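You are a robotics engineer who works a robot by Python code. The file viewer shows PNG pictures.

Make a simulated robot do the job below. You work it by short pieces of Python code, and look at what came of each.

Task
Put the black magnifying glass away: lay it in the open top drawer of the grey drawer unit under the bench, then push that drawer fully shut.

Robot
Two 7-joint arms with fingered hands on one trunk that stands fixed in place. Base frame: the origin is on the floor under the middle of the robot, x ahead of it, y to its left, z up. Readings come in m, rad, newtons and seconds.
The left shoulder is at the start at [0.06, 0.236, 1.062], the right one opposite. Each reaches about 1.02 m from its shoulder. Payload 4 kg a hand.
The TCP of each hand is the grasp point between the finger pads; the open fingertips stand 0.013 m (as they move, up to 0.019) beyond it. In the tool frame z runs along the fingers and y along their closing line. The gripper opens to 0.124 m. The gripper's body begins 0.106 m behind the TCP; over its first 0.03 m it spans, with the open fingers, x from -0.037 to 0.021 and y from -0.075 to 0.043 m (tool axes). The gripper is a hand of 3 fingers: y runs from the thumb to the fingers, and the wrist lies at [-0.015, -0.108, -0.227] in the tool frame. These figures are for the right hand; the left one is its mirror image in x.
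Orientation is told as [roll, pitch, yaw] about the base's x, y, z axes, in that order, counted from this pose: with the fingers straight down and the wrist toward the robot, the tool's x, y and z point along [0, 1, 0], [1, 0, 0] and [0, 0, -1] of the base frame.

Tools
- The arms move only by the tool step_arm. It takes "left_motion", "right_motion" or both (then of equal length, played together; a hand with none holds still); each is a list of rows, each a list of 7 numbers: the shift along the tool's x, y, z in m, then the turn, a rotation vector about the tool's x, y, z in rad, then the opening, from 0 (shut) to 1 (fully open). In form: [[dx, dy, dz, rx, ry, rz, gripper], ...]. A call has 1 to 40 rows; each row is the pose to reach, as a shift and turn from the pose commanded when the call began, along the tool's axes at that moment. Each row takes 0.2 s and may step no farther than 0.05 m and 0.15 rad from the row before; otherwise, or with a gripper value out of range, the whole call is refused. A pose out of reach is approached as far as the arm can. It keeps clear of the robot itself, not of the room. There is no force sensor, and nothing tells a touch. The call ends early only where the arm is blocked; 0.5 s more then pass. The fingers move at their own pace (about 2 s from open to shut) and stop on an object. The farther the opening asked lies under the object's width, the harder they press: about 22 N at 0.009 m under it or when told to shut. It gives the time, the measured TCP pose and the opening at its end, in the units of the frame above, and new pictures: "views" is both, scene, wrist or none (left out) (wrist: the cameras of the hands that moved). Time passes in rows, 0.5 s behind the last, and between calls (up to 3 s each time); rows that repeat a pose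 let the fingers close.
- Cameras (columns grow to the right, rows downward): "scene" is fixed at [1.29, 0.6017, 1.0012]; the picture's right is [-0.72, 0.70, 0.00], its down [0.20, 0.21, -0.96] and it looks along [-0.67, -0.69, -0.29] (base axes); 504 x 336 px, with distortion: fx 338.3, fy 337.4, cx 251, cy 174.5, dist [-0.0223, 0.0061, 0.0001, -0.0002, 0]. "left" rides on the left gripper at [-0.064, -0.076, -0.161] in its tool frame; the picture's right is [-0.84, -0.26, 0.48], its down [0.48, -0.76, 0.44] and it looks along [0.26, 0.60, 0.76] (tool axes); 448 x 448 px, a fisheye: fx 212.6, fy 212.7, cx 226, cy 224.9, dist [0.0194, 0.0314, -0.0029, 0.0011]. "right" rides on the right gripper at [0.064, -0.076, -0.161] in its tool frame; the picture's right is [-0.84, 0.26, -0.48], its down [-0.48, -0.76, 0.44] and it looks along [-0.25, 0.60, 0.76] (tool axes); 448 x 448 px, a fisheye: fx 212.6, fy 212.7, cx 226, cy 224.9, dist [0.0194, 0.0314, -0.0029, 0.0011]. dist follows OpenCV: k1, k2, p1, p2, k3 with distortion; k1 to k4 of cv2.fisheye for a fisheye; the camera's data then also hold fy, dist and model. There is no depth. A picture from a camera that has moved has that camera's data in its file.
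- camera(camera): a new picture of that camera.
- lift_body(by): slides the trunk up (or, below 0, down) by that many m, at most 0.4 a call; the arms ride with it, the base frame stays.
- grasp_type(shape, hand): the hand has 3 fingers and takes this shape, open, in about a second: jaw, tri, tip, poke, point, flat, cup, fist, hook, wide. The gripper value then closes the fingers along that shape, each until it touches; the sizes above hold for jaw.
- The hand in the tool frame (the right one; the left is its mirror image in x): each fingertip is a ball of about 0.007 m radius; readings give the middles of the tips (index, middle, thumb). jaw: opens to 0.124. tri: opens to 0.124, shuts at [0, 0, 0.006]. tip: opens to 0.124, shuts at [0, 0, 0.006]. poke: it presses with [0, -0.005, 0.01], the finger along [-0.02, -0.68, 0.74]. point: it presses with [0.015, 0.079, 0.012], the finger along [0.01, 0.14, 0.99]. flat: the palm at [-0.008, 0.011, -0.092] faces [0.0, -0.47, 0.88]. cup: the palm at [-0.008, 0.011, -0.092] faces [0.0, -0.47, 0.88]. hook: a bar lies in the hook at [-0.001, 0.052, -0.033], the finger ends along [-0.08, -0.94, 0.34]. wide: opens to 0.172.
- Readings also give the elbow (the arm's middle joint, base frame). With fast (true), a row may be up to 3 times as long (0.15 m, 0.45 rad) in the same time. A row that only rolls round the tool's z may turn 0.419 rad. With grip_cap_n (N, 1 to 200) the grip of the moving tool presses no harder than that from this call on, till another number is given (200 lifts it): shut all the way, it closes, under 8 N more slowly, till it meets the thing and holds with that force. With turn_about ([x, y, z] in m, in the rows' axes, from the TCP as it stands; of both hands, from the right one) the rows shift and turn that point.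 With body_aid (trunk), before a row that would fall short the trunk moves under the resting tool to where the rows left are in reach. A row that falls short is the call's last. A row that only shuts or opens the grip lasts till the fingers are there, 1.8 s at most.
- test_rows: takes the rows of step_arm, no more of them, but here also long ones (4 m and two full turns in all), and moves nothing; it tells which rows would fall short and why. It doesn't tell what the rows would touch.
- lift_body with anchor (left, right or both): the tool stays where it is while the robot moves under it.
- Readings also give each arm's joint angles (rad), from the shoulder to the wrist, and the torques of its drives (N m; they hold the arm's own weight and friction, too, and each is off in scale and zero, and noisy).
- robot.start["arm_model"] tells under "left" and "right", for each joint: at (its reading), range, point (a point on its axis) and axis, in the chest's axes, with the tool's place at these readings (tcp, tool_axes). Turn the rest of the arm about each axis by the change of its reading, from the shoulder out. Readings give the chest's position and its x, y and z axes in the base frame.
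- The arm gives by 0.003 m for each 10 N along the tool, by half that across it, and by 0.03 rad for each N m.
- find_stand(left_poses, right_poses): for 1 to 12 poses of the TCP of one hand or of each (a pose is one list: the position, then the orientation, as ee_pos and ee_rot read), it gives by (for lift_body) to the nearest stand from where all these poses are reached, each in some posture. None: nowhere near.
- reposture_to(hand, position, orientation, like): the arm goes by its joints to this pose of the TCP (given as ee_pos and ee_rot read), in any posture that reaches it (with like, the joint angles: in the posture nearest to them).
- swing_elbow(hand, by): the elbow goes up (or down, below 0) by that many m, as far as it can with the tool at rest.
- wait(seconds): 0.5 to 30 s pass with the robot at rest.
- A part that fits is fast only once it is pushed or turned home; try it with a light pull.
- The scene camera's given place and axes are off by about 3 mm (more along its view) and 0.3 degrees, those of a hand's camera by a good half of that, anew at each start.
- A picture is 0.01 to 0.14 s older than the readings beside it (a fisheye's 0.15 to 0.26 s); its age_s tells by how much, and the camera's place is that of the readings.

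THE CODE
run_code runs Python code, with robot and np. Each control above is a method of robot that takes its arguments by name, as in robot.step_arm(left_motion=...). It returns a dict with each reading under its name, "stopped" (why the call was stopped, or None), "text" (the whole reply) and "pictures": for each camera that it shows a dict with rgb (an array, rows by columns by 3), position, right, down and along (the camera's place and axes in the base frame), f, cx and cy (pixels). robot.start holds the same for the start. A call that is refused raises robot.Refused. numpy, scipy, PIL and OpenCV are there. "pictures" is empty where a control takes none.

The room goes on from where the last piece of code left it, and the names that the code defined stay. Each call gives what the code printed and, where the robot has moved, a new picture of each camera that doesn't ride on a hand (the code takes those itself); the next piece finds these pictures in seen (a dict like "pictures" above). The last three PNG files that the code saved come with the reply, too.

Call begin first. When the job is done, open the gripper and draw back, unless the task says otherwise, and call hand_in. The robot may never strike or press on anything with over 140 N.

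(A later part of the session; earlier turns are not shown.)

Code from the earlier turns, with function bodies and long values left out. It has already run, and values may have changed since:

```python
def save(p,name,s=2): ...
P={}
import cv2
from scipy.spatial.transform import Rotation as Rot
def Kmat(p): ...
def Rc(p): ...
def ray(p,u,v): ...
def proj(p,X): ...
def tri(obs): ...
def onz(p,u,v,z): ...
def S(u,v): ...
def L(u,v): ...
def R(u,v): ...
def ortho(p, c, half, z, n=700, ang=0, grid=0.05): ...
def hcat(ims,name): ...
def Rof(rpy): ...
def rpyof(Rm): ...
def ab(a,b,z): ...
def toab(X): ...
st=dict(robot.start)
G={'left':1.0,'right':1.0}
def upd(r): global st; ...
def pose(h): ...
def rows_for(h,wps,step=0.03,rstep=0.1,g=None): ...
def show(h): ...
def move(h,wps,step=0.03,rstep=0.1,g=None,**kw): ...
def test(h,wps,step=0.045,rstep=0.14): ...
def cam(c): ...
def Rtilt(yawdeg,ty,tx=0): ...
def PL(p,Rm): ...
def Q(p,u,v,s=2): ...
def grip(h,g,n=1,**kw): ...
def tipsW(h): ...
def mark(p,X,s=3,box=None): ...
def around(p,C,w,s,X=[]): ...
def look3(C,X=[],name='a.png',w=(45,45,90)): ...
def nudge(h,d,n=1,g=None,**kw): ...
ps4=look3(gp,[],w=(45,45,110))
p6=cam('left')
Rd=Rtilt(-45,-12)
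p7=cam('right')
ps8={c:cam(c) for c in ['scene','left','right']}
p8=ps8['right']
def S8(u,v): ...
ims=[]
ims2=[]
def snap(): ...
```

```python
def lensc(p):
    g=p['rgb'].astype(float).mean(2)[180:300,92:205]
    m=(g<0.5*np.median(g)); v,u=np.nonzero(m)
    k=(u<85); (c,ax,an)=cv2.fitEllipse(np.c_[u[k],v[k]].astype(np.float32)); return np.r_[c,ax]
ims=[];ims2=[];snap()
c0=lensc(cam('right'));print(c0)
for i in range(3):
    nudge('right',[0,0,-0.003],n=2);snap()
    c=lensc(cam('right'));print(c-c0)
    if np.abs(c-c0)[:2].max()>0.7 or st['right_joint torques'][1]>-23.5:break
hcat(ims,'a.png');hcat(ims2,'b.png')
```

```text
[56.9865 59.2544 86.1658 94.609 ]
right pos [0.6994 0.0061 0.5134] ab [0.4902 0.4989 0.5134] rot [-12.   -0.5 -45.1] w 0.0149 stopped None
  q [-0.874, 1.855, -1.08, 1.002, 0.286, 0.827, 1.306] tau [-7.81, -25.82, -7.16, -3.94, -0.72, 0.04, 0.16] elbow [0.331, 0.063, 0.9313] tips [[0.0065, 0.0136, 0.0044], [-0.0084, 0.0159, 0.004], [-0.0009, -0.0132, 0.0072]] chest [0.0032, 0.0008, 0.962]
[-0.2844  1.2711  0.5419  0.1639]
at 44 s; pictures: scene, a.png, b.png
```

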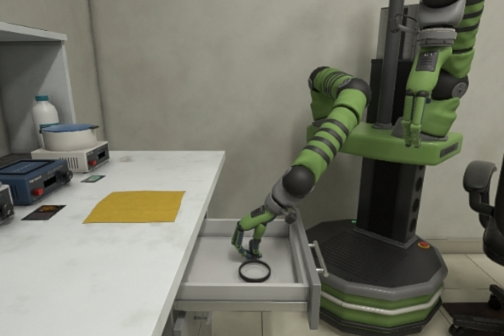

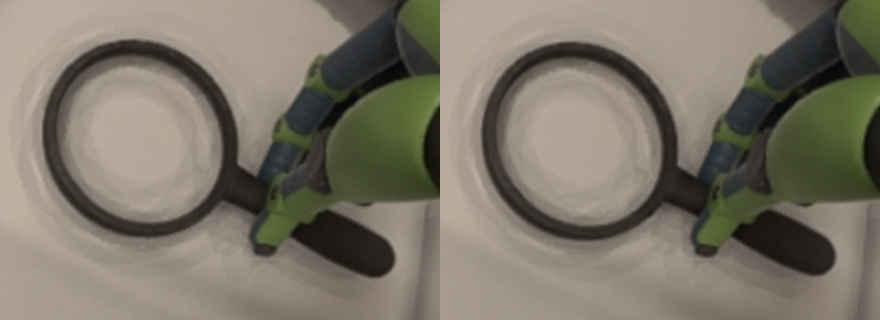

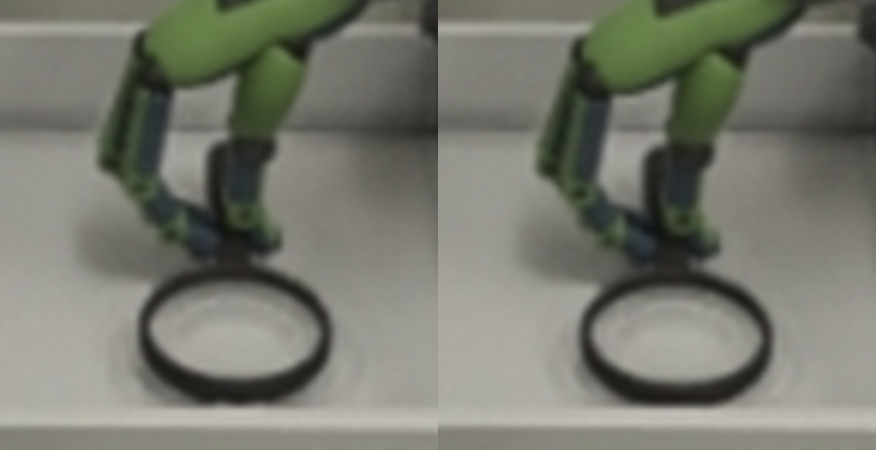

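```python
ims=[];ims2=[]
for i in range(3):
    nudge('right',[0,0,-0.002],n=2);snap()
    c=lensc(cam('right'));print(c-c0)
    if st['right_joint torques'][1]>-24:break
print('on bench:',lensc(ps4['right'])-c0)
ims.append(mark(ps4['right'],[],2,(80,170,300,330)))
hcat(ims,'a.png');hcat(ims2,'b.png')
```

```text
right pos [0.7002 0.0068 0.5107] ab [0.4903 0.4999 0.5107] rot [-11.9  -0.5 -45.1] w 0.0149 stopped None
  q [-0.876, 1.859, -1.08, 1.0, 0.288, 0.826, 1.309] tau [-8.47, -25.66, -6.56, -3.47, -0.61, -0.08, 0.17] elbow [0.3263, 0.0583, 0.9304] tips [[0.0065, 0.0136, 0.0044], [-0.0084, 0.0159, 0.004], [-0.0009, -0.0132, 0.0072]] chest [0.0031, 0.0008, 0.962]
[-0.1156  1.0006  0.6807  0.7594]
right pos [0.6996 0.0065 0.5069] ab [0.4901 0.4993 0.5069] rot [-11.9  -0.5 -45.1] w 0.0149 stopped None
  q [-0.873, 1.862, -1.08, 0.997, 0.286, 0.824, 1.311] tau [-7.79, -25.76, -6.89, -3.93, -0.63, -0.15, 0.16] elbow [0.3273, 0.0595, 0.9318] tips [[0.0065, 0.0136, 0.0044], [-0.0084, 0.0159, 0.004], [-0.0009, -0.0132, 0.0072]] chest [0.0032, 0.0008, 0.962]
[0.0039 0.5957 0.7258 1.3796]
right pos [0.699  0.0067 0.5084] ab [0.4895 0.499  0.5084] rot [-11.9  -0.5 -45.1] w 0.0143 stopped None
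  q [-0.871, 1.864, -1.08, 0.995, 0.288, 0.822, 1.312] tau [-7.82, -25.64, -6.71, -3.78, -0.64, -0.11, 0.13] elbow [0.33, 0.0617, 0.9286] tips [[0.0065, 0.0136, 0.0044], [-0.0084, 0.0159, 0.004], [-0.0009, -0.0132, 0.0072]] chest [0.0031, 0.0008, 0.962]
[0.2417 0.4496 1.0266 1.7559]
on bench: [0.8219 0.8681 2.0079 3.5737]
at 46 s; pictures: scene, a.png, b.png
```

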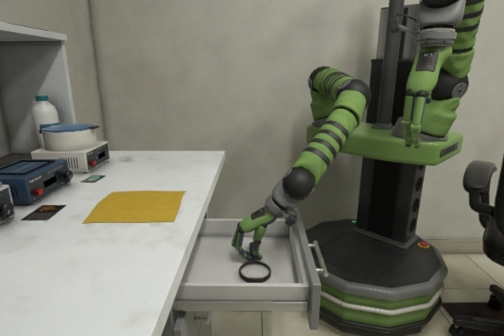

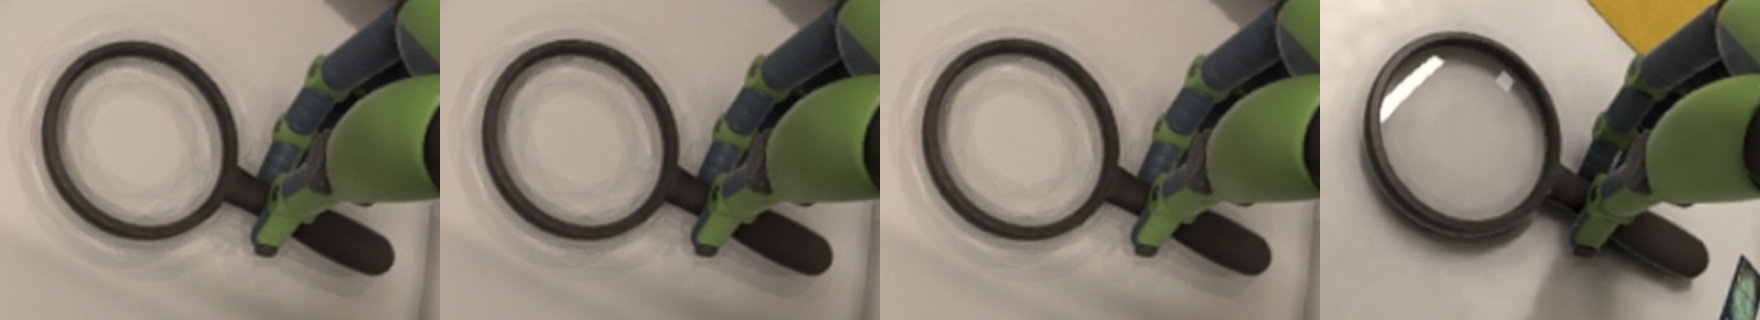

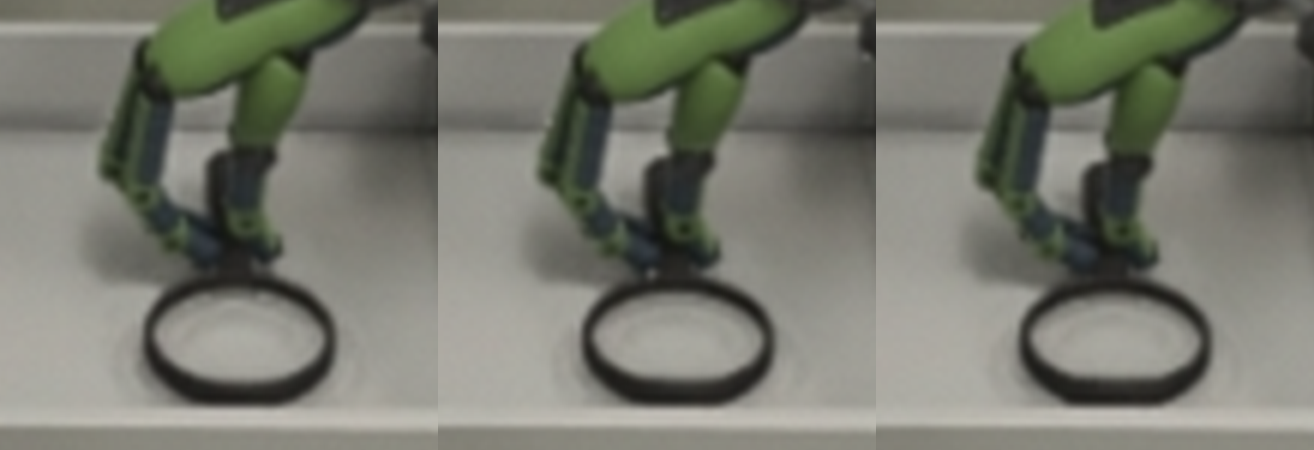

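```python
ims=[];ims2=[]
for i in range(2):
    nudge('right',[0,0,-0.002],n=2);snap()
    c=lensc(cam('right'));print(c-c0)
    if st['right_joint torques'][1]>-24.5:break
ims.append(mark(ps4['right'],[],2,(80,170,300,330)))
hcat(ims,'a.png');hcat(ims2,'b.png')
```

```text
right pos [0.7011 0.0058 0.5048] ab [0.4917 0.4999 0.5048] rot [-12.   -0.5 -45.1] w 0.0142 stopped None
  q [-0.867, 1.868, -1.08, 0.99, 0.286, 0.824, 1.314] tau [-7.72, -26.48, -6.39, -3.29, -0.63, -0.07, 0.06] elbow [0.3285, 0.0559, 0.9263] tips [[0.0065, 0.0136, 0.0044], [-0.0084, 0.0159, 0.004], [-0.0009, -0.0132, 0.0072]] chest [0.0031, 0.0008, 0.962]
[ 0.5924 -0.9298  0.6487  2.2809]
right pos [0.7011 0.0076 0.506 ] ab [0.4904 0.5011 0.506 ] rot [-12.   -0.5 -45.1] w 0.0142 stopped None
  q [-0.864, 1.869, -1.082, 0.981, 0.286, 0.827, 1.316] tau [-7.12, -23.83, -5.63, -3.78, -0.38, -0.14, 0.2] elbow [0.3308, 0.0582, 0.9251] tips [[0.0065, 0.0136, 0.0044], [-0.0084, 0.0159, 0.004], [-0.0009, -0.0132, 0.0072]] chest [0.003, 0.0007, 0.9621]
[ 0.702  -0.9063  0.5941  2.4507]
at 47 s; pictures: scene, a.png, b.png
```

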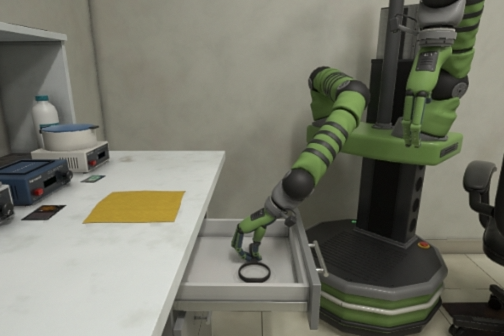

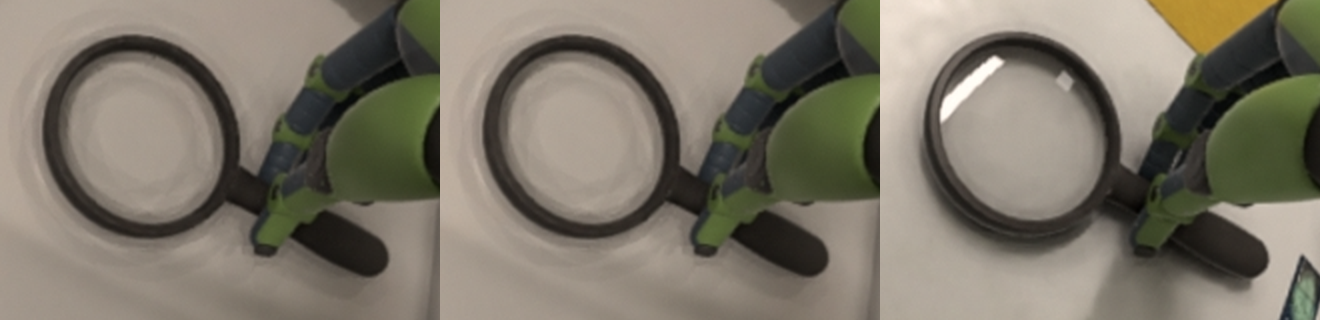

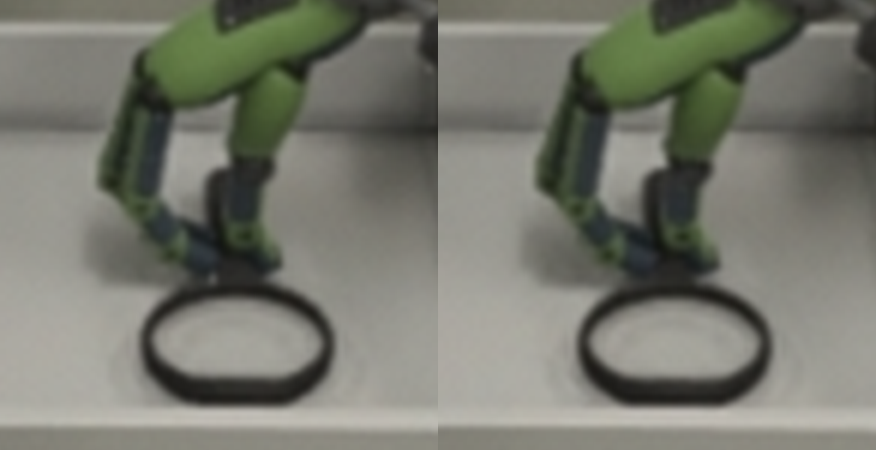

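```python
nudge('right',[0,0,0.001])
for g in [0.12,0.2,0.3,0.4]: grip('right',g)
nudge('right',[0,0,0.04],n=5)
r=move('right',[(ab(0.47,0.50,0.66),Rd)],step=0.02)
p9=cam('right');save(p9,'r.png')
```

```text
right pos [0.701  0.0075 0.506 ] ab [0.4904 0.501  0.506 ] rot [-12.   -0.5 -45.1] w 0.0142 stopped None
  q [-0.864, 1.869, -1.08, 0.983, 0.286, 0.826, 1.314] tau [-7.12, -23.78, -5.75, -3.53, -0.46, 0.01, 0.18] elbow [0.3308, 0.0582, 0.9251] tips [[0.0065, 0.0136, 0.0044], [-0.0084, 0.0159, 0.004], [-0.0009, -0.0132, 0.0072]] chest [0.003, 0.0008, 0.962]
0.12 0.0175 [[0.008, 0.016, 0.0045], [-0.0091, 0.0167, 0.0051], [-0.0009, -0.0148, 0.0075]] None
0.2 0.024 [[0.0079, 0.0185, 0.0042], [-0.0078, 0.0205, 0.005], [-0.0018, -0.0191, 0.0083]] None
0.3 0.0399 [[0.0081, 0.0244, 0.0041], [-0.0096, 0.0241, 0.0055], [0.0, -0.029, 0.0091]] None
0.4 0.0447 [[0.0068, 0.0263, 0.0043], [-0.0092, 0.0295, 0.0039], [0.0004, -0.0267, 0.0076]] None
right pos [0.7003 0.006  0.546 ] ab [0.4909 0.4994 0.546 ] rot [-11.9  -0.5 -45. ] w 0.0495 stopped None
  q [-0.916, 1.81, -1.103, 1.066, 0.323, 0.827, 1.251] tau [-8.42, -25.88, -6.77, -3.24, -0.61, -0.17, 0.08] elbow [0.3172, 0.0666, 0.9558] tips [[0.0088, 0.0314, 0.0045], [-0.0086, 0.0322, 0.0049], [0.0001, -0.0329, 0.0068]] chest [0.0031, 0.0008, 0.9623]
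right pos [0.6843 0.0211 0.6567] ab [0.469  0.4988 0.6567] rot [-12.4   0.  -45. ] w 0.0495 stopped None
  q [-1.037, 1.621, -1.107, 1.218, 0.279, 0.895, 1.171] tau [-7.56, -25.11, -7.67, -4.58, -0.7, -0.02, 0.07] elbow [0.2908, 0.0791, 1.0385] tips [[0.0088, 0.0314, 0.0045], [-0.0086, 0.0322, 0.0049], [0.0001, -0.0329, 0.0068]] chest [0.003, 0.0008, 0.9623]
at 56 s; pictures: scene, r.png
```

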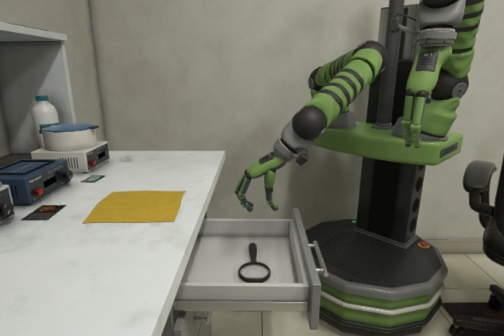

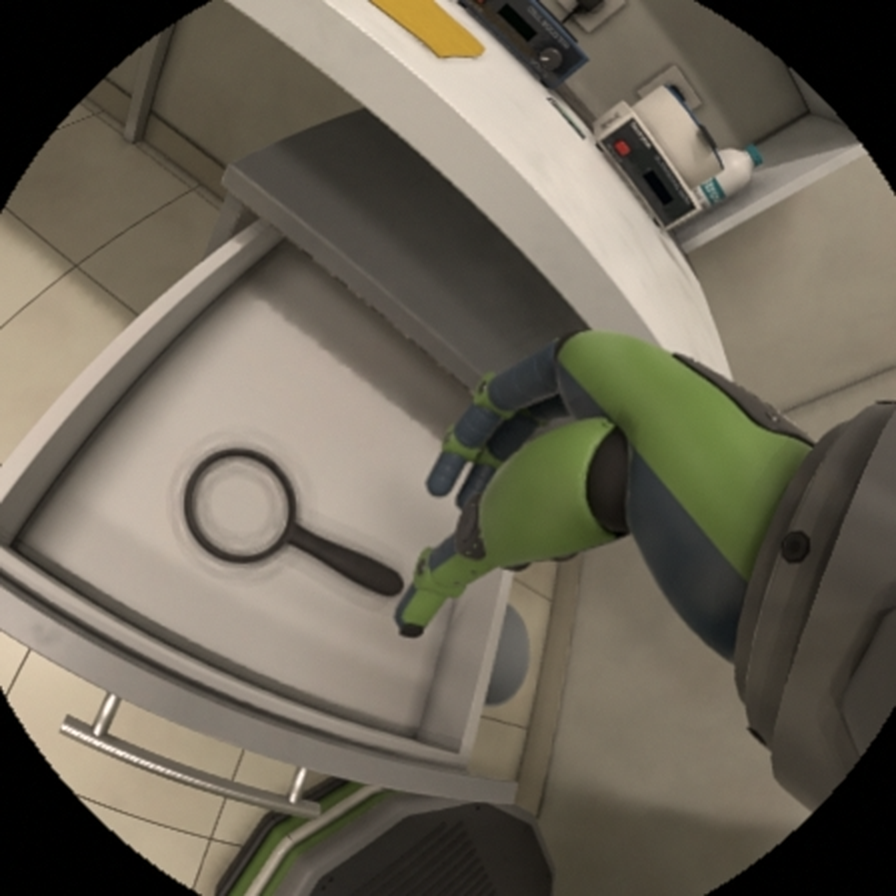

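```python
Rv=Rof(np.radians([0,0,30]))
wps=[(ab(0.45,0.48,0.74),Rtilt(-35,-10)),(ab(0.40,0.24,0.76),Rv)]
test('right',wps)
r=move('right',wps,step=0.025,rstep=0.08,g=0.4)
p10=cam('right');save(p10,'r.png')
Rp=Rof(np.radians([0,-60,-45]))
print(Rp)
Rm_=Rof(np.radians([0,-20,-30]))
wl=[(ab(0.22,0.53,0.80),Rm_),(ab(0.26,0.52,0.66),Rp),(ab(0.28,0.52,0.555),Rp),(ab(0.65,0.52,0.555),Rp)]
test('left',wl)
```

```text
every row is in reach
right fingertips at the last pose, as now bent (base frame): [[0.478, -0.091, 0.756], [0.487, -0.105, 0.756], [0.426, -0.13, 0.754]]
right pos [ 0.4562 -0.1133  0.7606] ab [0.4027 0.2425 0.7606] rot [ 0.3 -0.4 30.2] w 0.0495 stopped None
  q [-0.831, 0.476, -0.703, 2.515, -0.543, -0.349, 0.208] tau [-4.42, -9.61, 1.21, -4.5, -0.04, -0.74, 0.15] elbow [0.219, -0.2239, 1.3271] tips [[0.0088, 0.0314, 0.0045], [-0.0086, 0.0322, 0.0049], [0.0001, -0.0329, 0.0068]] chest [0.002, -0.0005, 0.9618]
[[ 0.7071  0.3536  0.6124]
 [ 0.7071 -0.3536 -0.6124]
 [ 0.      0.866  -0.5   ]]
every row is in reach
left fingertips at the last pose, as now bent (base frame): [[0.848, -0.125, 0.613], [0.86, -0.113, 0.612], [0.803, -0.069, 0.494]]
at 60 s; pictures: scene, r.png
```

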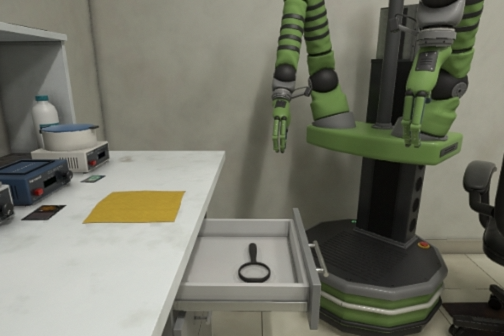

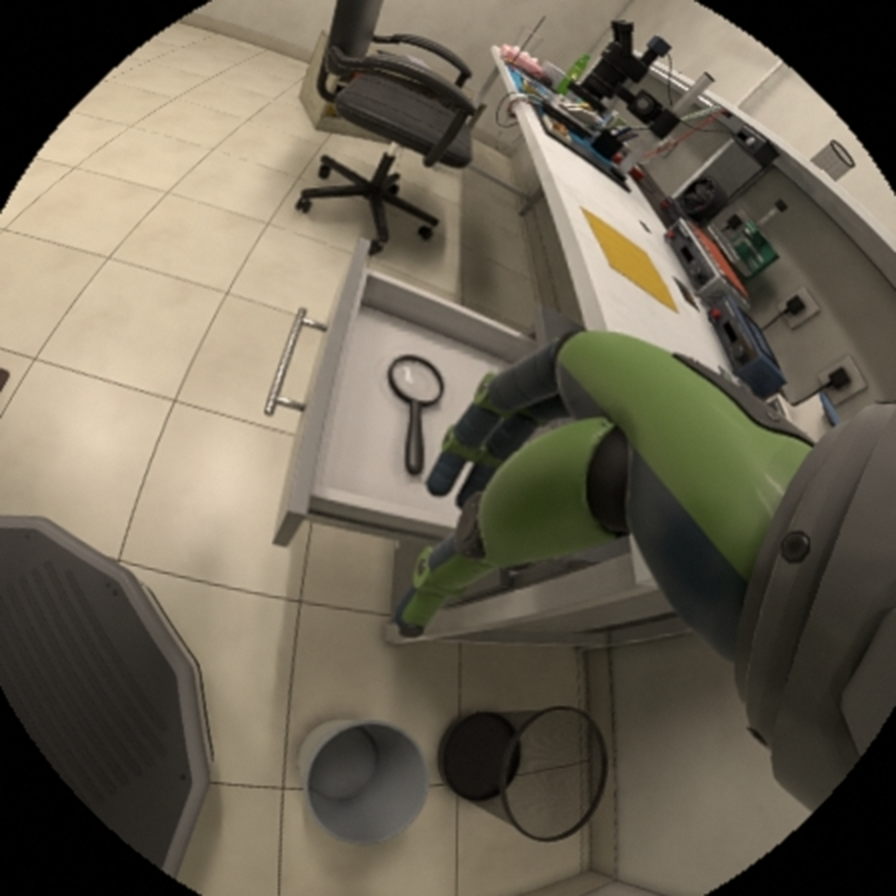

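```python
grip('left',0.0)
r=move('left',wl[:2],step=0.025,rstep=0.08,g=0.0)
r=move('left',[(ab(0.30,0.52,0.555),Rp)],step=0.015)
ps11={c:cam(c) for c in ['scene','left','right']}
save(ps11['right'],'r.png');save(ps11['left'],'l.png')
mark(ps11['scene'],[],4,(150,120,504,336)).save('a.png')
print([toab(t) for t in tipsW('left')])
```

```text
0.0 0.0 [[-0.0085, 0.003, 0.0068], [0.0088, 0.0034, 0.0039], [0.0001, -0.0074, 0.0068]] None
left pos [0.5338 0.2175 0.7864] ab [0.2237 0.5312 0.7864] rot [ -0.3 -24.4 -31.7] w 0.0 stopped stopped in row 18 (left hand): the arm was blocked; the commanded pose is now the measured one
  q [1.272, 0.695, 1.143, 2.459, -0.002, -0.374, -1.199] tau [-2.0, -9.32, 7.61, -3.3, -0.35, -0.43, 0.23] elbow [0.1714, 0.5644, 1.154] tips [[-0.0067, 0.0002, 0.0037], [0.0094, 0.0065, 0.006], [0.0015, -0.0019, 0.0063]] chest [0.0013, -0.0002, 0.9619]
left pos [0.5351 0.2173 0.7867] ab [0.2247 0.532  0.7867] rot [  0.4 -24.6 -32.1] w 0.0 stopped stopped in row 2 (left hand): the arm was blocked; the commanded pose is now the measured one
  q [1.269, 0.698, 1.141, 2.457, -0.009, -0.377, -1.201] tau [-2.29, -10.3, 7.11, -1.94, -0.29, -0.58, 0.24] elbow [0.176, 0.5676, 1.1536] tips [[-0.0077, 0.002, 0.0046], [0.0094, 0.0065, 0.006], [0.0015, -0.0019, 0.0063]] chest [0.0006, 0.0013, 0.9598]
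[array([0.2301, 0.5254, 0.7833]), array([0.2308, 0.5431, 0.784 ]), array([0.2252, 0.5337, 0.7802])]
at 71 s; pictures: scene, r.png, l.png, a.png
```

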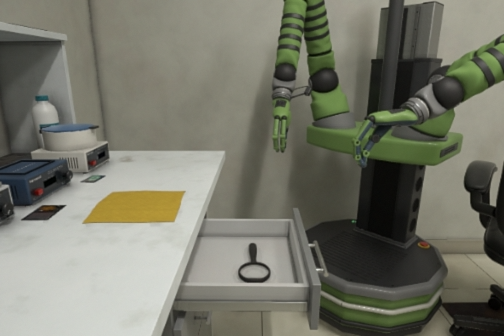

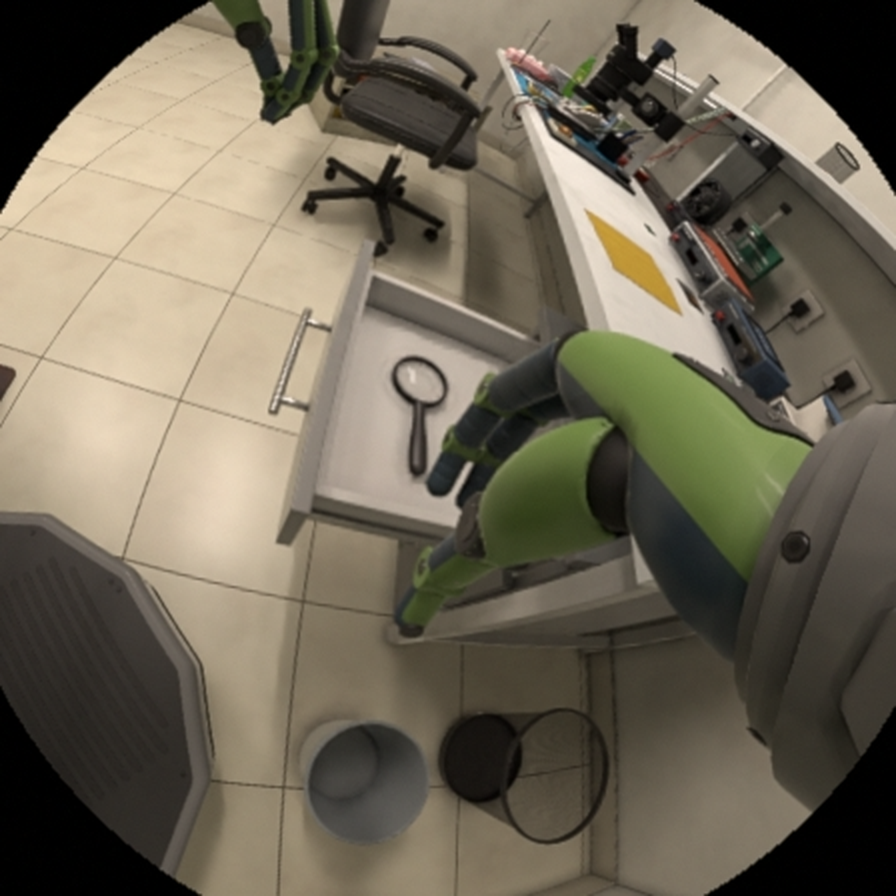

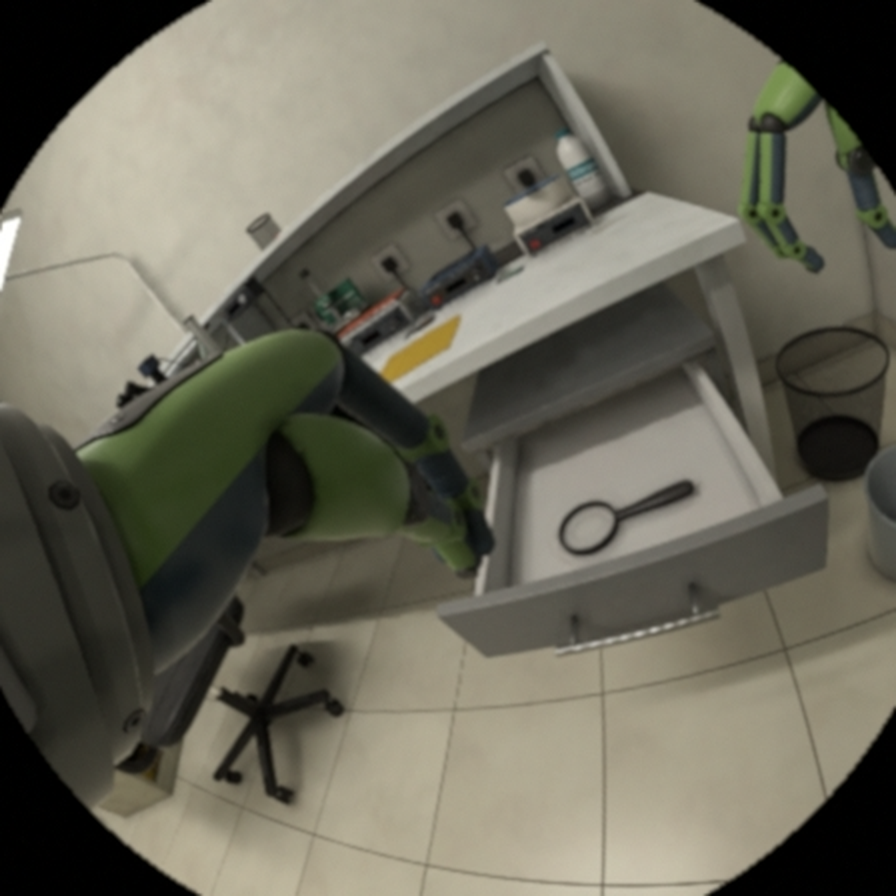

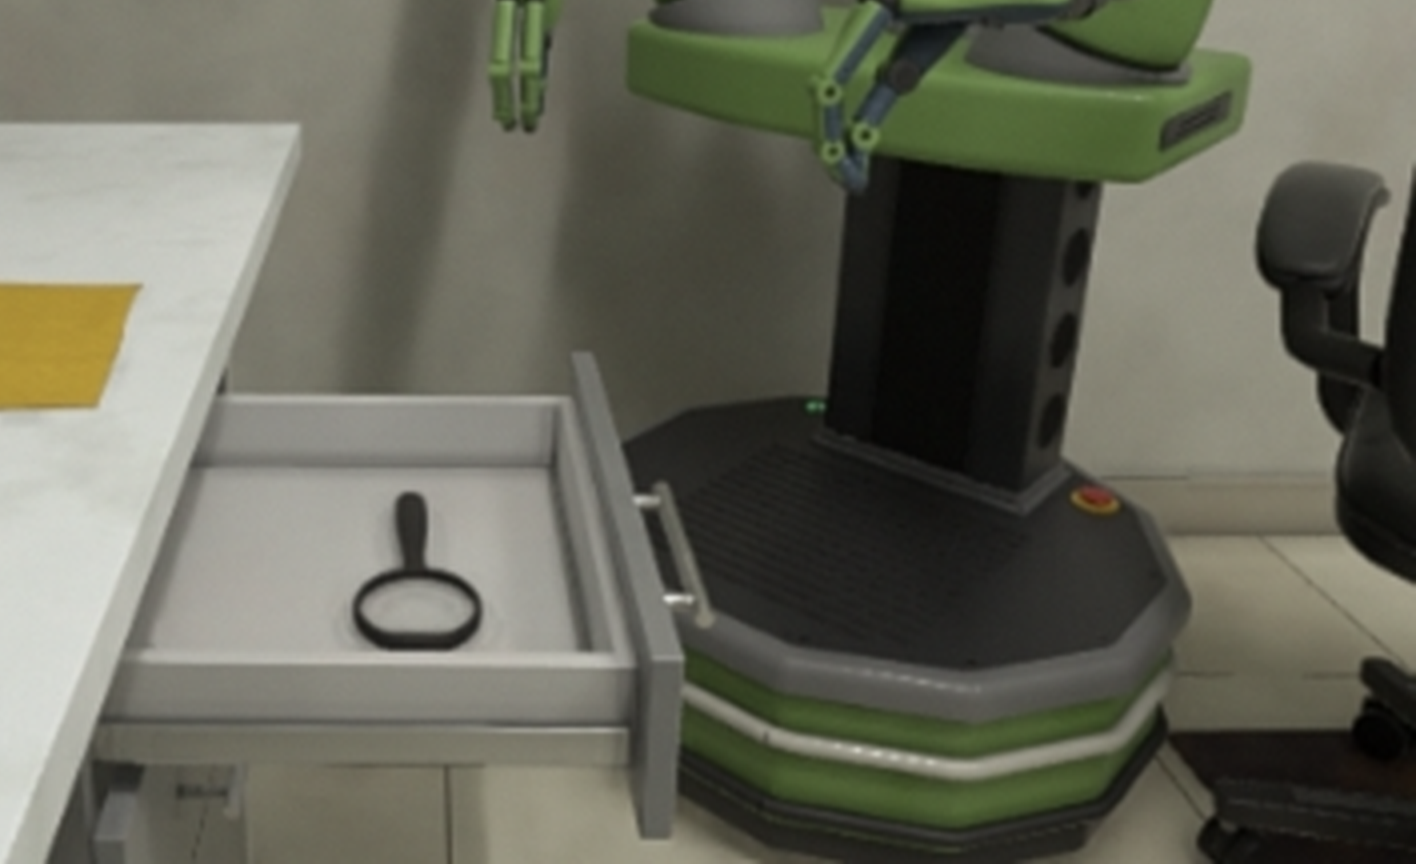

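```python
_move=move
def move(h,wps,**kw):
    r=_move(h,wps,**kw)
    if r['stopped']: raise RuntimeError(r['stopped'])
    return r
upd(robot.lift_body(by=0.12)); show('left'); show('right')
s=cam('scene')
box=(420,130,504,336)
d=np.abs(s['rgb'].astype(int)-P['scene']['rgb'].astype(int)).clip(0,60)*4
hcat([mark(P['scene'],[],4,box),mark(s,[],4,box),mark({'rgb':d.astype(np.uint8)},[],4,box)],'a.png')
```

```text
left pos [0.5345 0.2167 0.907 ] ab [0.2247 0.5312 0.907 ] rot [  0.2 -24.6 -32.1] w 0.0 stopped None
  q [1.271, 0.703, 1.143, 2.457, -0.002, -0.379, -1.215] tau [-3.3, -12.33, 9.31, -2.94, -0.35, -0.39, 0.25] elbow [0.1738, 0.5676, 1.27] tips [[-0.0077, 0.002, 0.0046], [0.0102, 0.0068, 0.0064], [0.0015, -0.0019, 0.0063]] chest [0.0007, 0.0018, 1.0825]
right pos [ 0.4548 -0.1128  0.8824] ab [0.4014 0.2418 0.8824] rot [ 0.3 -0.3 30.1] w 0.0495 stopped None
  q [-0.827, 0.471, -0.702, 2.513, -0.548, -0.34, 0.213] tau [-4.32, -9.58, 1.27, -4.85, -0.05, -0.69, 0.15] elbow [0.2204, -0.2245, 1.4474] tips [[0.0088, 0.0314, 0.0045], [-0.0086, 0.0322, 0.0049], [0.0001, -0.0329, 0.0068]] chest [0.0007, 0.0018, 1.0825]
at 76 s; pictures: scene, a.png
```

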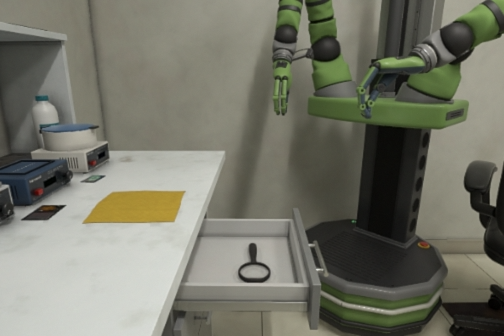

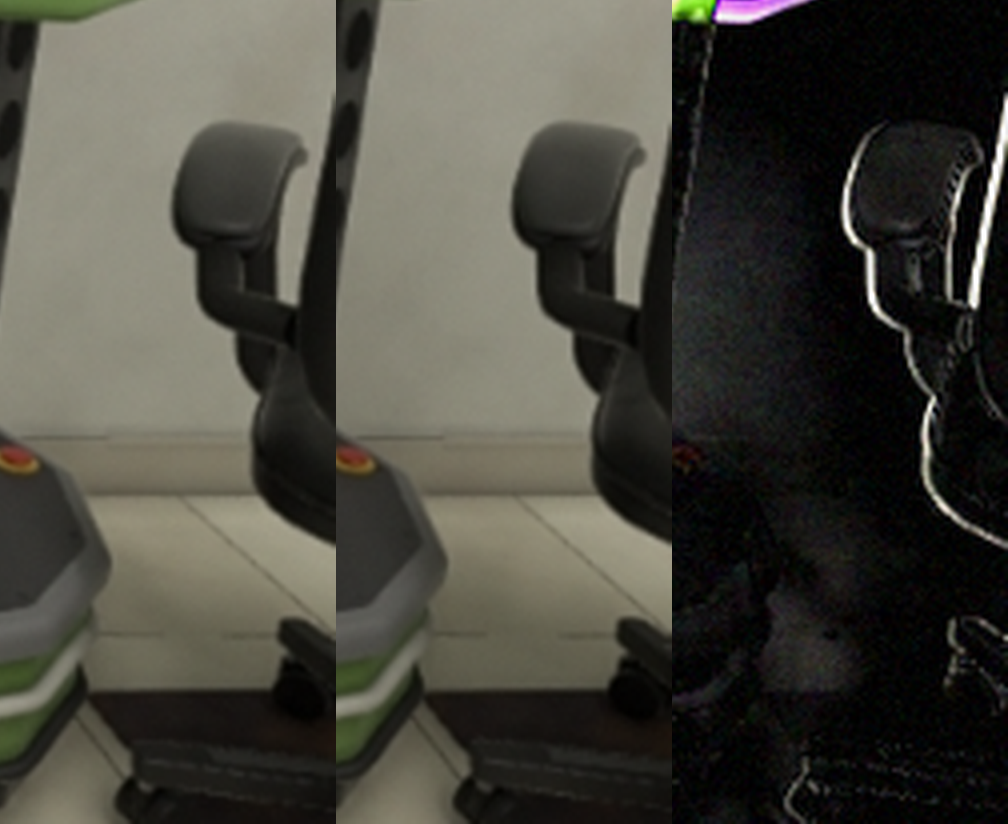

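```python
r=upd(robot.swing_elbow(hand='left',by=0.2)); show('left')
print(r['text'][:300])
print('wall',toab(onz(*Q(p10,583,700),0)),toab(onz(*Q(p10,586,860),0)))
```

```text
left pos [0.536  0.2169 0.9069] ab [0.2256 0.5324 0.9069] rot [  0.2 -24.6 -32.1] w 0.0 stopped None
  q [-0.155, 0.394, -0.483, 2.459, -0.927, -0.813, 0.091] tau [-5.16, -9.82, 0.8, -4.88, 0.11, -1.46, 0.16] elbow [0.2477, 0.3472, 1.4164] tips [[-0.0083, 0.0019, 0.0047], [0.0092, 0.0058, 0.0058], [0.0015, -0.0019, 0.0063]] chest [0.0015, 0.0007, 1.0833]
t: 81.4
left_ee_pos: [0.536, 0.2169, 0.9069]
left_ee_rot: [0.004, -0.43, -0.561]
left_width: 0.0
left_shape: jaw
left_fingertips: [[-0.0083, 0.0019, 0.0047], [0.0092, 0.0058, 0.0058], [0.0015, -0.0019, 0.0063]]
left_joint angles: [-0.155, 0.394, -0.483, 2.459, -0.927, -0.813, 0.091]
left_joint torqu
wall [1.2536 0.1288 0.    ] [ 1.2619 -0.3423  0.    ]
at 81 s; pictures: scene
```

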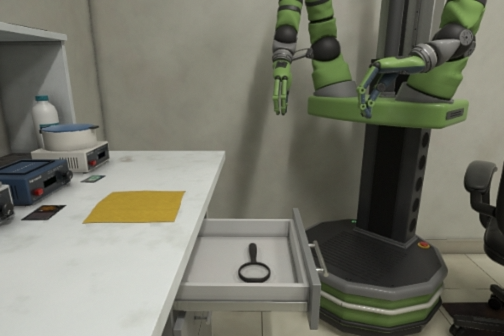

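```python
print('side wall',toab(onz(*R(535,722),0)),toab(onz(*R(400,820),0)),toab(onz(*R(280,888),0)))
def elbow_ok(h):
    e=np.array(st[h+'_elbow'])
    if h=='left': return e[1]<0.42 or e[2]>1.35
    return toab(e)[1]>-0.17
def guarded(h,p,Rm,seg=0.06,rseg=0.25,step=0.02,rstep=0.07,g=None):
    p0,R_0=pose(h);p=np.array(p,float);rv=Rot.from_matrix(R_0.T@Rm).as_rotvec()
    n=max(1,int(np.ceil(max(np.linalg.norm(p-p0)/seg,np.linalg.norm(rv)/rseg))))
    for i in range(1,n+1):
        rows=rows_for(h,[(p0+(p-p0)*i/n,R_0@Rot.from_rotvec(rv*i/n).as_matrix())],step,rstep,g)
        if g is not None:G[h]=g
        r=upd(robot.step_arm(**{h+'_motion':rows}))
        print(i,toab(pose(h)[0]),'elbow',st[h+'_elbow'],'q',st[h+'_joint angles'])
        if r['stopped']: raise RuntimeError(r['stopped'])
        if not elbow_ok(h): raise RuntimeError('elbow')
    show(h)
guarded('left',[0.72,0.36,0.98],Rof(np.radians([0,0,-30])),g=0.5)
p12=cam('left');save(p12,'l.png')
```

```text
side wall [ 1.2503 -0.3777  0.    ] [ 0.7413 -0.3807  0.    ] [ 0.3976 -0.3806  0.    ]
1 [0.2329 0.5789 0.9206] elbow [0.2358, 0.351, 1.4221] q [-0.136, 0.37, -0.457, 2.304, -1.108, -0.621, 0.316]
2 [0.2369 0.6252 0.9373] elbow [0.2422, 0.3521, 1.4188] q [-0.133, 0.377, -0.452, 2.135, -1.429, -0.492, 0.679]
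3 [0.24   0.6698 0.9537] elbow [0.2567, 0.3413, 1.4159] q [-0.164, 0.426, -0.508, 1.955, -1.815, -0.482, 1.108]
4 [0.2488 0.7202 0.9627] elbow [0.2872, 0.3202, 1.3969] q [-0.232, 0.539, -0.637, 1.74, -2.07, -0.583, 1.445]
5 [0.2559 0.7599 0.9828] elbow [0.3221, 0.2968, 1.3813] q [-0.265, 0.653, -0.75, 1.513, -2.227, -0.742, 1.682]
left pos [0.7183 0.3564 0.9828] ab [0.2559 0.7599 0.9828] rot [ -0.2  -0.2 -29.9] w 0.0611 stopped None
  q [-0.265, 0.653, -0.75, 1.513, -2.227, -0.742, 1.682] tau [-7.41, -14.37, -1.96, -12.24, 0.46, -0.12, 0.26] elbow [0.3221, 0.2968, 1.3813] tips [[-0.0082, 0.0381, 0.0044], [0.0093, 0.0377, 0.0052], [0.0003, -0.0386, 0.0061]] chest [0.0026, 0.0006, 1.0829]
at 89 s; pictures: scene, l.png
```

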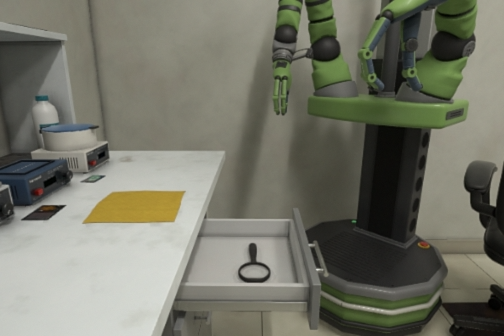

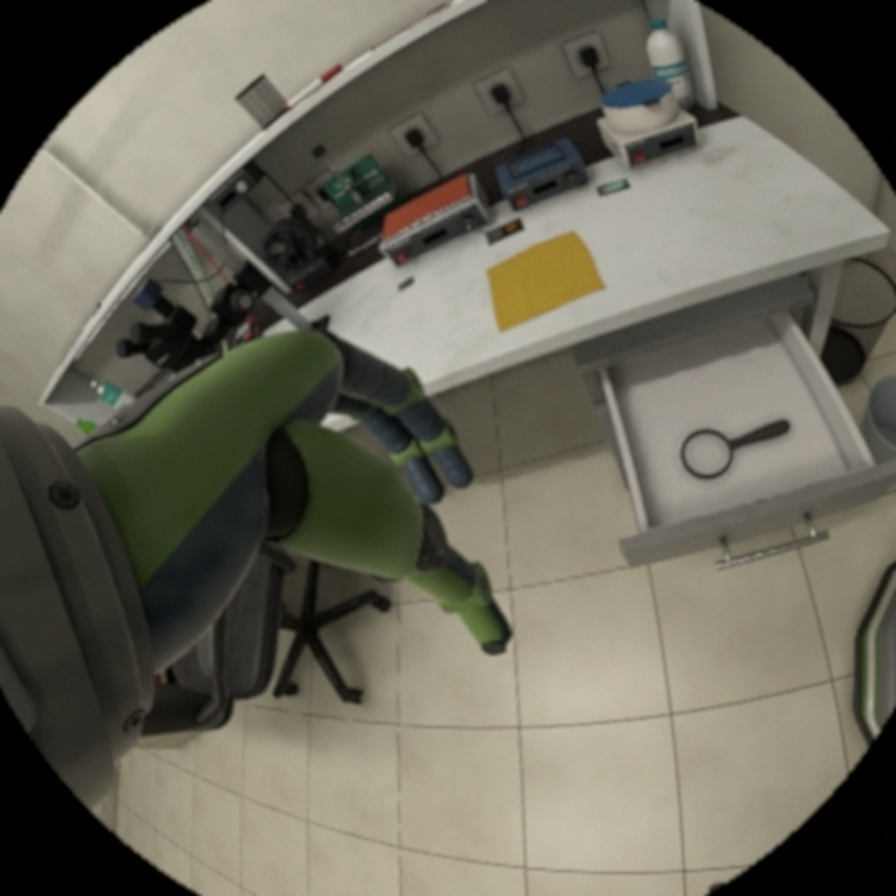

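```python
upd(robot.lift_body(by=-0.12)); show('left'); show('right')
grip('right',0.0)
for yw,pt in [(-25,-60),(-15,-55),(-30,-50)]:
    Rp2=Rof(np.radians([0,pt,yw]))
    print(yw,pt,'wrist start',ab(0.30,0.49,0.55)+Rp2@[-0.015,-0.108,-0.227],'end',ab(0.65,0.49,0.55)+Rp2@[-0.015,-0.108,-0.227])
    test('right',[(ab(0.32,0.47,0.68),Rp2),(ab(0.30,0.49,0.62),Rp2),(ab(0.30,0.49,0.55),Rp2),(ab(0.66,0.49,0.55),Rp2)])
    print(robot.find_stand(right_poses=[PL(ab(a,0.49,0.55),Rp2) for a in (0.3,0.5,0.66)])['text'])
```

```text
left pos [0.7184 0.3567 0.8617] ab [0.2558 0.7602 0.8617] rot [ -0.1  -0.3 -29.9] w 0.0611 stopped None
  q [-0.267, 0.653, -0.754, 1.51, -2.225, -0.744, 1.681] tau [-6.36, -14.65, -1.94, -11.54, 0.62, 0.06, 0.17] elbow [0.3203, 0.2954, 1.2566] tips [[-0.0082, 0.0381, 0.0044], [0.0093, 0.0377, 0.0052], [0.0003, -0.0386, 0.0061]] chest [0.0014, -0.0002, 0.9635]
right pos [ 0.4543 -0.1134  0.7631] ab [0.4014 0.2411 0.7631] rot [ 0.3 -0.3 30.1] w 0.0495 stopped None
  q [-0.833, 0.473, -0.705, 2.513, -0.546, -0.344, 0.213] tau [-4.29, -8.82, 0.94, -4.19, 0.11, -0.9, 0.07] elbow [0.2181, -0.2254, 1.3307] tips [[0.0088, 0.0314, 0.0045], [-0.0086, 0.0322, 0.0049], [0.0001, -0.0329, 0.0068]] chest [0.0014, -0.0002, 0.9635]
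0.0 0.0001 [[0.008, 0.0031, 0.0046], [-0.0088, 0.0049, 0.0054], [-0.0013, -0.0018, 0.0074]] None
-25 -60 wrist start [0.3252 0.2267 0.57  ] end [ 0.5727 -0.0208  0.57  ]
every row is in reach
right fingertips at the last pose, as now bent (base frame): [[0.823, -0.115, 0.55], [0.817, -0.131, 0.552], [0.818, -0.123, 0.544]]
by: -0.2
-15 -55 wrist start [0.3153 0.184  0.5917] end [ 0.5628 -0.0635  0.5917]
every row is in reach
right fingertips at the last pose, as now bent (base frame): [[0.822, -0.113, 0.549], [0.819, -0.13, 0.551], [0.818, -0.122, 0.544]]
by: -0.1
-30 -50 wrist start [0.3404 0.243  0.6132] end [ 0.5879 -0.0045  0.6132]
every row is in reach
right fingertips at the last pose, as now bent (base frame): [[0.823, -0.115, 0.549], [0.816, -0.131, 0.55], [0.817, -0.122, 0.544]]
by: -0.2
at 93 s; pictures: scene
```

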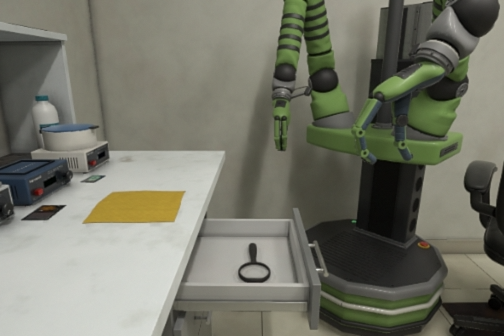

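```python
Rp2=Rof(np.radians([0,-55,-20]))
guarded('right',ab(0.38,0.44,0.70),Rof(np.radians([0,-20,-5])),g=0.0)
guarded('right',ab(0.31,0.49,0.63),Rp2)
guarded('right',ab(0.30,0.49,0.552),Rp2,seg=0.04,step=0.012)
ps13={c:cam(c) for c in ['scene','left','right']}
save(ps13['right'],'r.png');save(ps13['left'],'l.png')
mark(ps13['scene'],[],4,(150,120,504,336)).save('a.png')
print([toab(t) for t in tipsW('right')])
```

```text
1 [0.3978 0.2922 0.7463] elbow [0.2311, -0.1365, 1.3102] q [-0.986, 0.672, -0.757, 2.47, -0.237, -0.483, 0.234]
2 [0.3882 0.3414 0.7322] elbow [0.2271, -0.0543, 1.2783] q [-1.117, 0.873, -0.763, 2.398, 0.065, -0.56, 0.293]
3 [0.3877 0.3887 0.7131] elbow [0.2081, 0.0201, 1.2317] q [-1.227, 1.077, -0.785, 2.279, 0.332, -0.539, 0.38]
4 [0.3791 0.4397 0.6996] elbow [0.1712, 0.088, 1.1713] q [-1.356, 1.292, -0.841, 2.117, 0.658, -0.415, 0.398]
right pos [0.579  0.0429 0.6996] ab [0.3791 0.4397 0.6996] rot [  0.1 -20.   -5. ] w 0.0001 stopped None
  q [-1.356, 1.292, -0.841, 2.117, 0.658, -0.415, 0.398] tau [-4.62, -18.18, -5.82, -3.53, 0.2, -0.93, 0.09] elbow [0.1712, 0.088, 1.1713] tips [[0.007, 0.0029, 0.0051], [-0.0088, 0.0049, 0.0054], [-0.002, -0.001, 0.007]] chest [0.002, -0.0, 0.9624]
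1 [0.3565 0.458  0.6787] elbow [0.1524, 0.1195, 1.1242] q [-1.405, 1.429, -0.724, 2.035, 1.176, -0.62, 0.106]
2 [0.3328 0.4725 0.6537] elbow [0.1787, 0.1261, 1.0827] q [-1.311, 1.511, -0.503, 1.874, 1.436, -1.019, -0.086]
3 [0.3096 0.4896 0.629 ] elbow [0.1919, 0.1395, 1.0155] q [-1.272, 1.676, -0.408, 1.637, 1.585, -1.309, -0.164]
right pos [0.5651 0.1273 0.629 ] ab [0.3096 0.4896 0.629 ] rot [  0.5 -55.  -20.1] w 0.0001 stopped None
  q [-1.272, 1.676, -0.408, 1.637, 1.585, -1.309, -0.164] tau [-3.59, -23.08, -3.31, -2.95, -0.14, -1.32, 0.15] elbow [0.1919, 0.1395, 1.0155] tips [[0.007, 0.0029, 0.0051], [-0.0088, 0.0049, 0.0054], [-0.002, -0.001, 0.007]] chest [0.0017, 0.0017, 0.9609]
1 [0.3044 0.4874 0.5922] elbow [0.1926, 0.139, 0.9806] q [-1.251, 1.765, -0.387, 1.55, 1.606, -1.342, -0.168]
2 [0.3019 0.4921 0.5518] elbow [0.2021, 0.1381, 0.9397] q [-1.22, 1.855, -0.374, 1.442, 1.607, -1.354, -0.175]
right pos [0.5614 0.1345 0.5518] ab [0.3019 0.4921 0.5518] rot [  0.1 -55.  -19.9] w 0.0001 stopped None
  q [-1.22, 1.855, -0.374, 1.442, 1.607, -1.354, -0.175] tau [-4.06, -23.34, -3.18, -2.48, -0.3, -1.14, 0.15] elbow [0.2021, 0.1381, 0.9397] tips [[0.007, 0.0029, 0.0051], [-0.0088, 0.0049, 0.0054], [-0.002, -0.001, 0.007]] chest [0.0017, 0.0017, 0.9609]
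[array([0.3042, 0.5009, 0.5513]), array([0.3121, 0.4872, 0.5527]), array([0.3074, 0.4925, 0.547 ])]
at 105 s; pictures: scene, r.png, l.png, a.png
```

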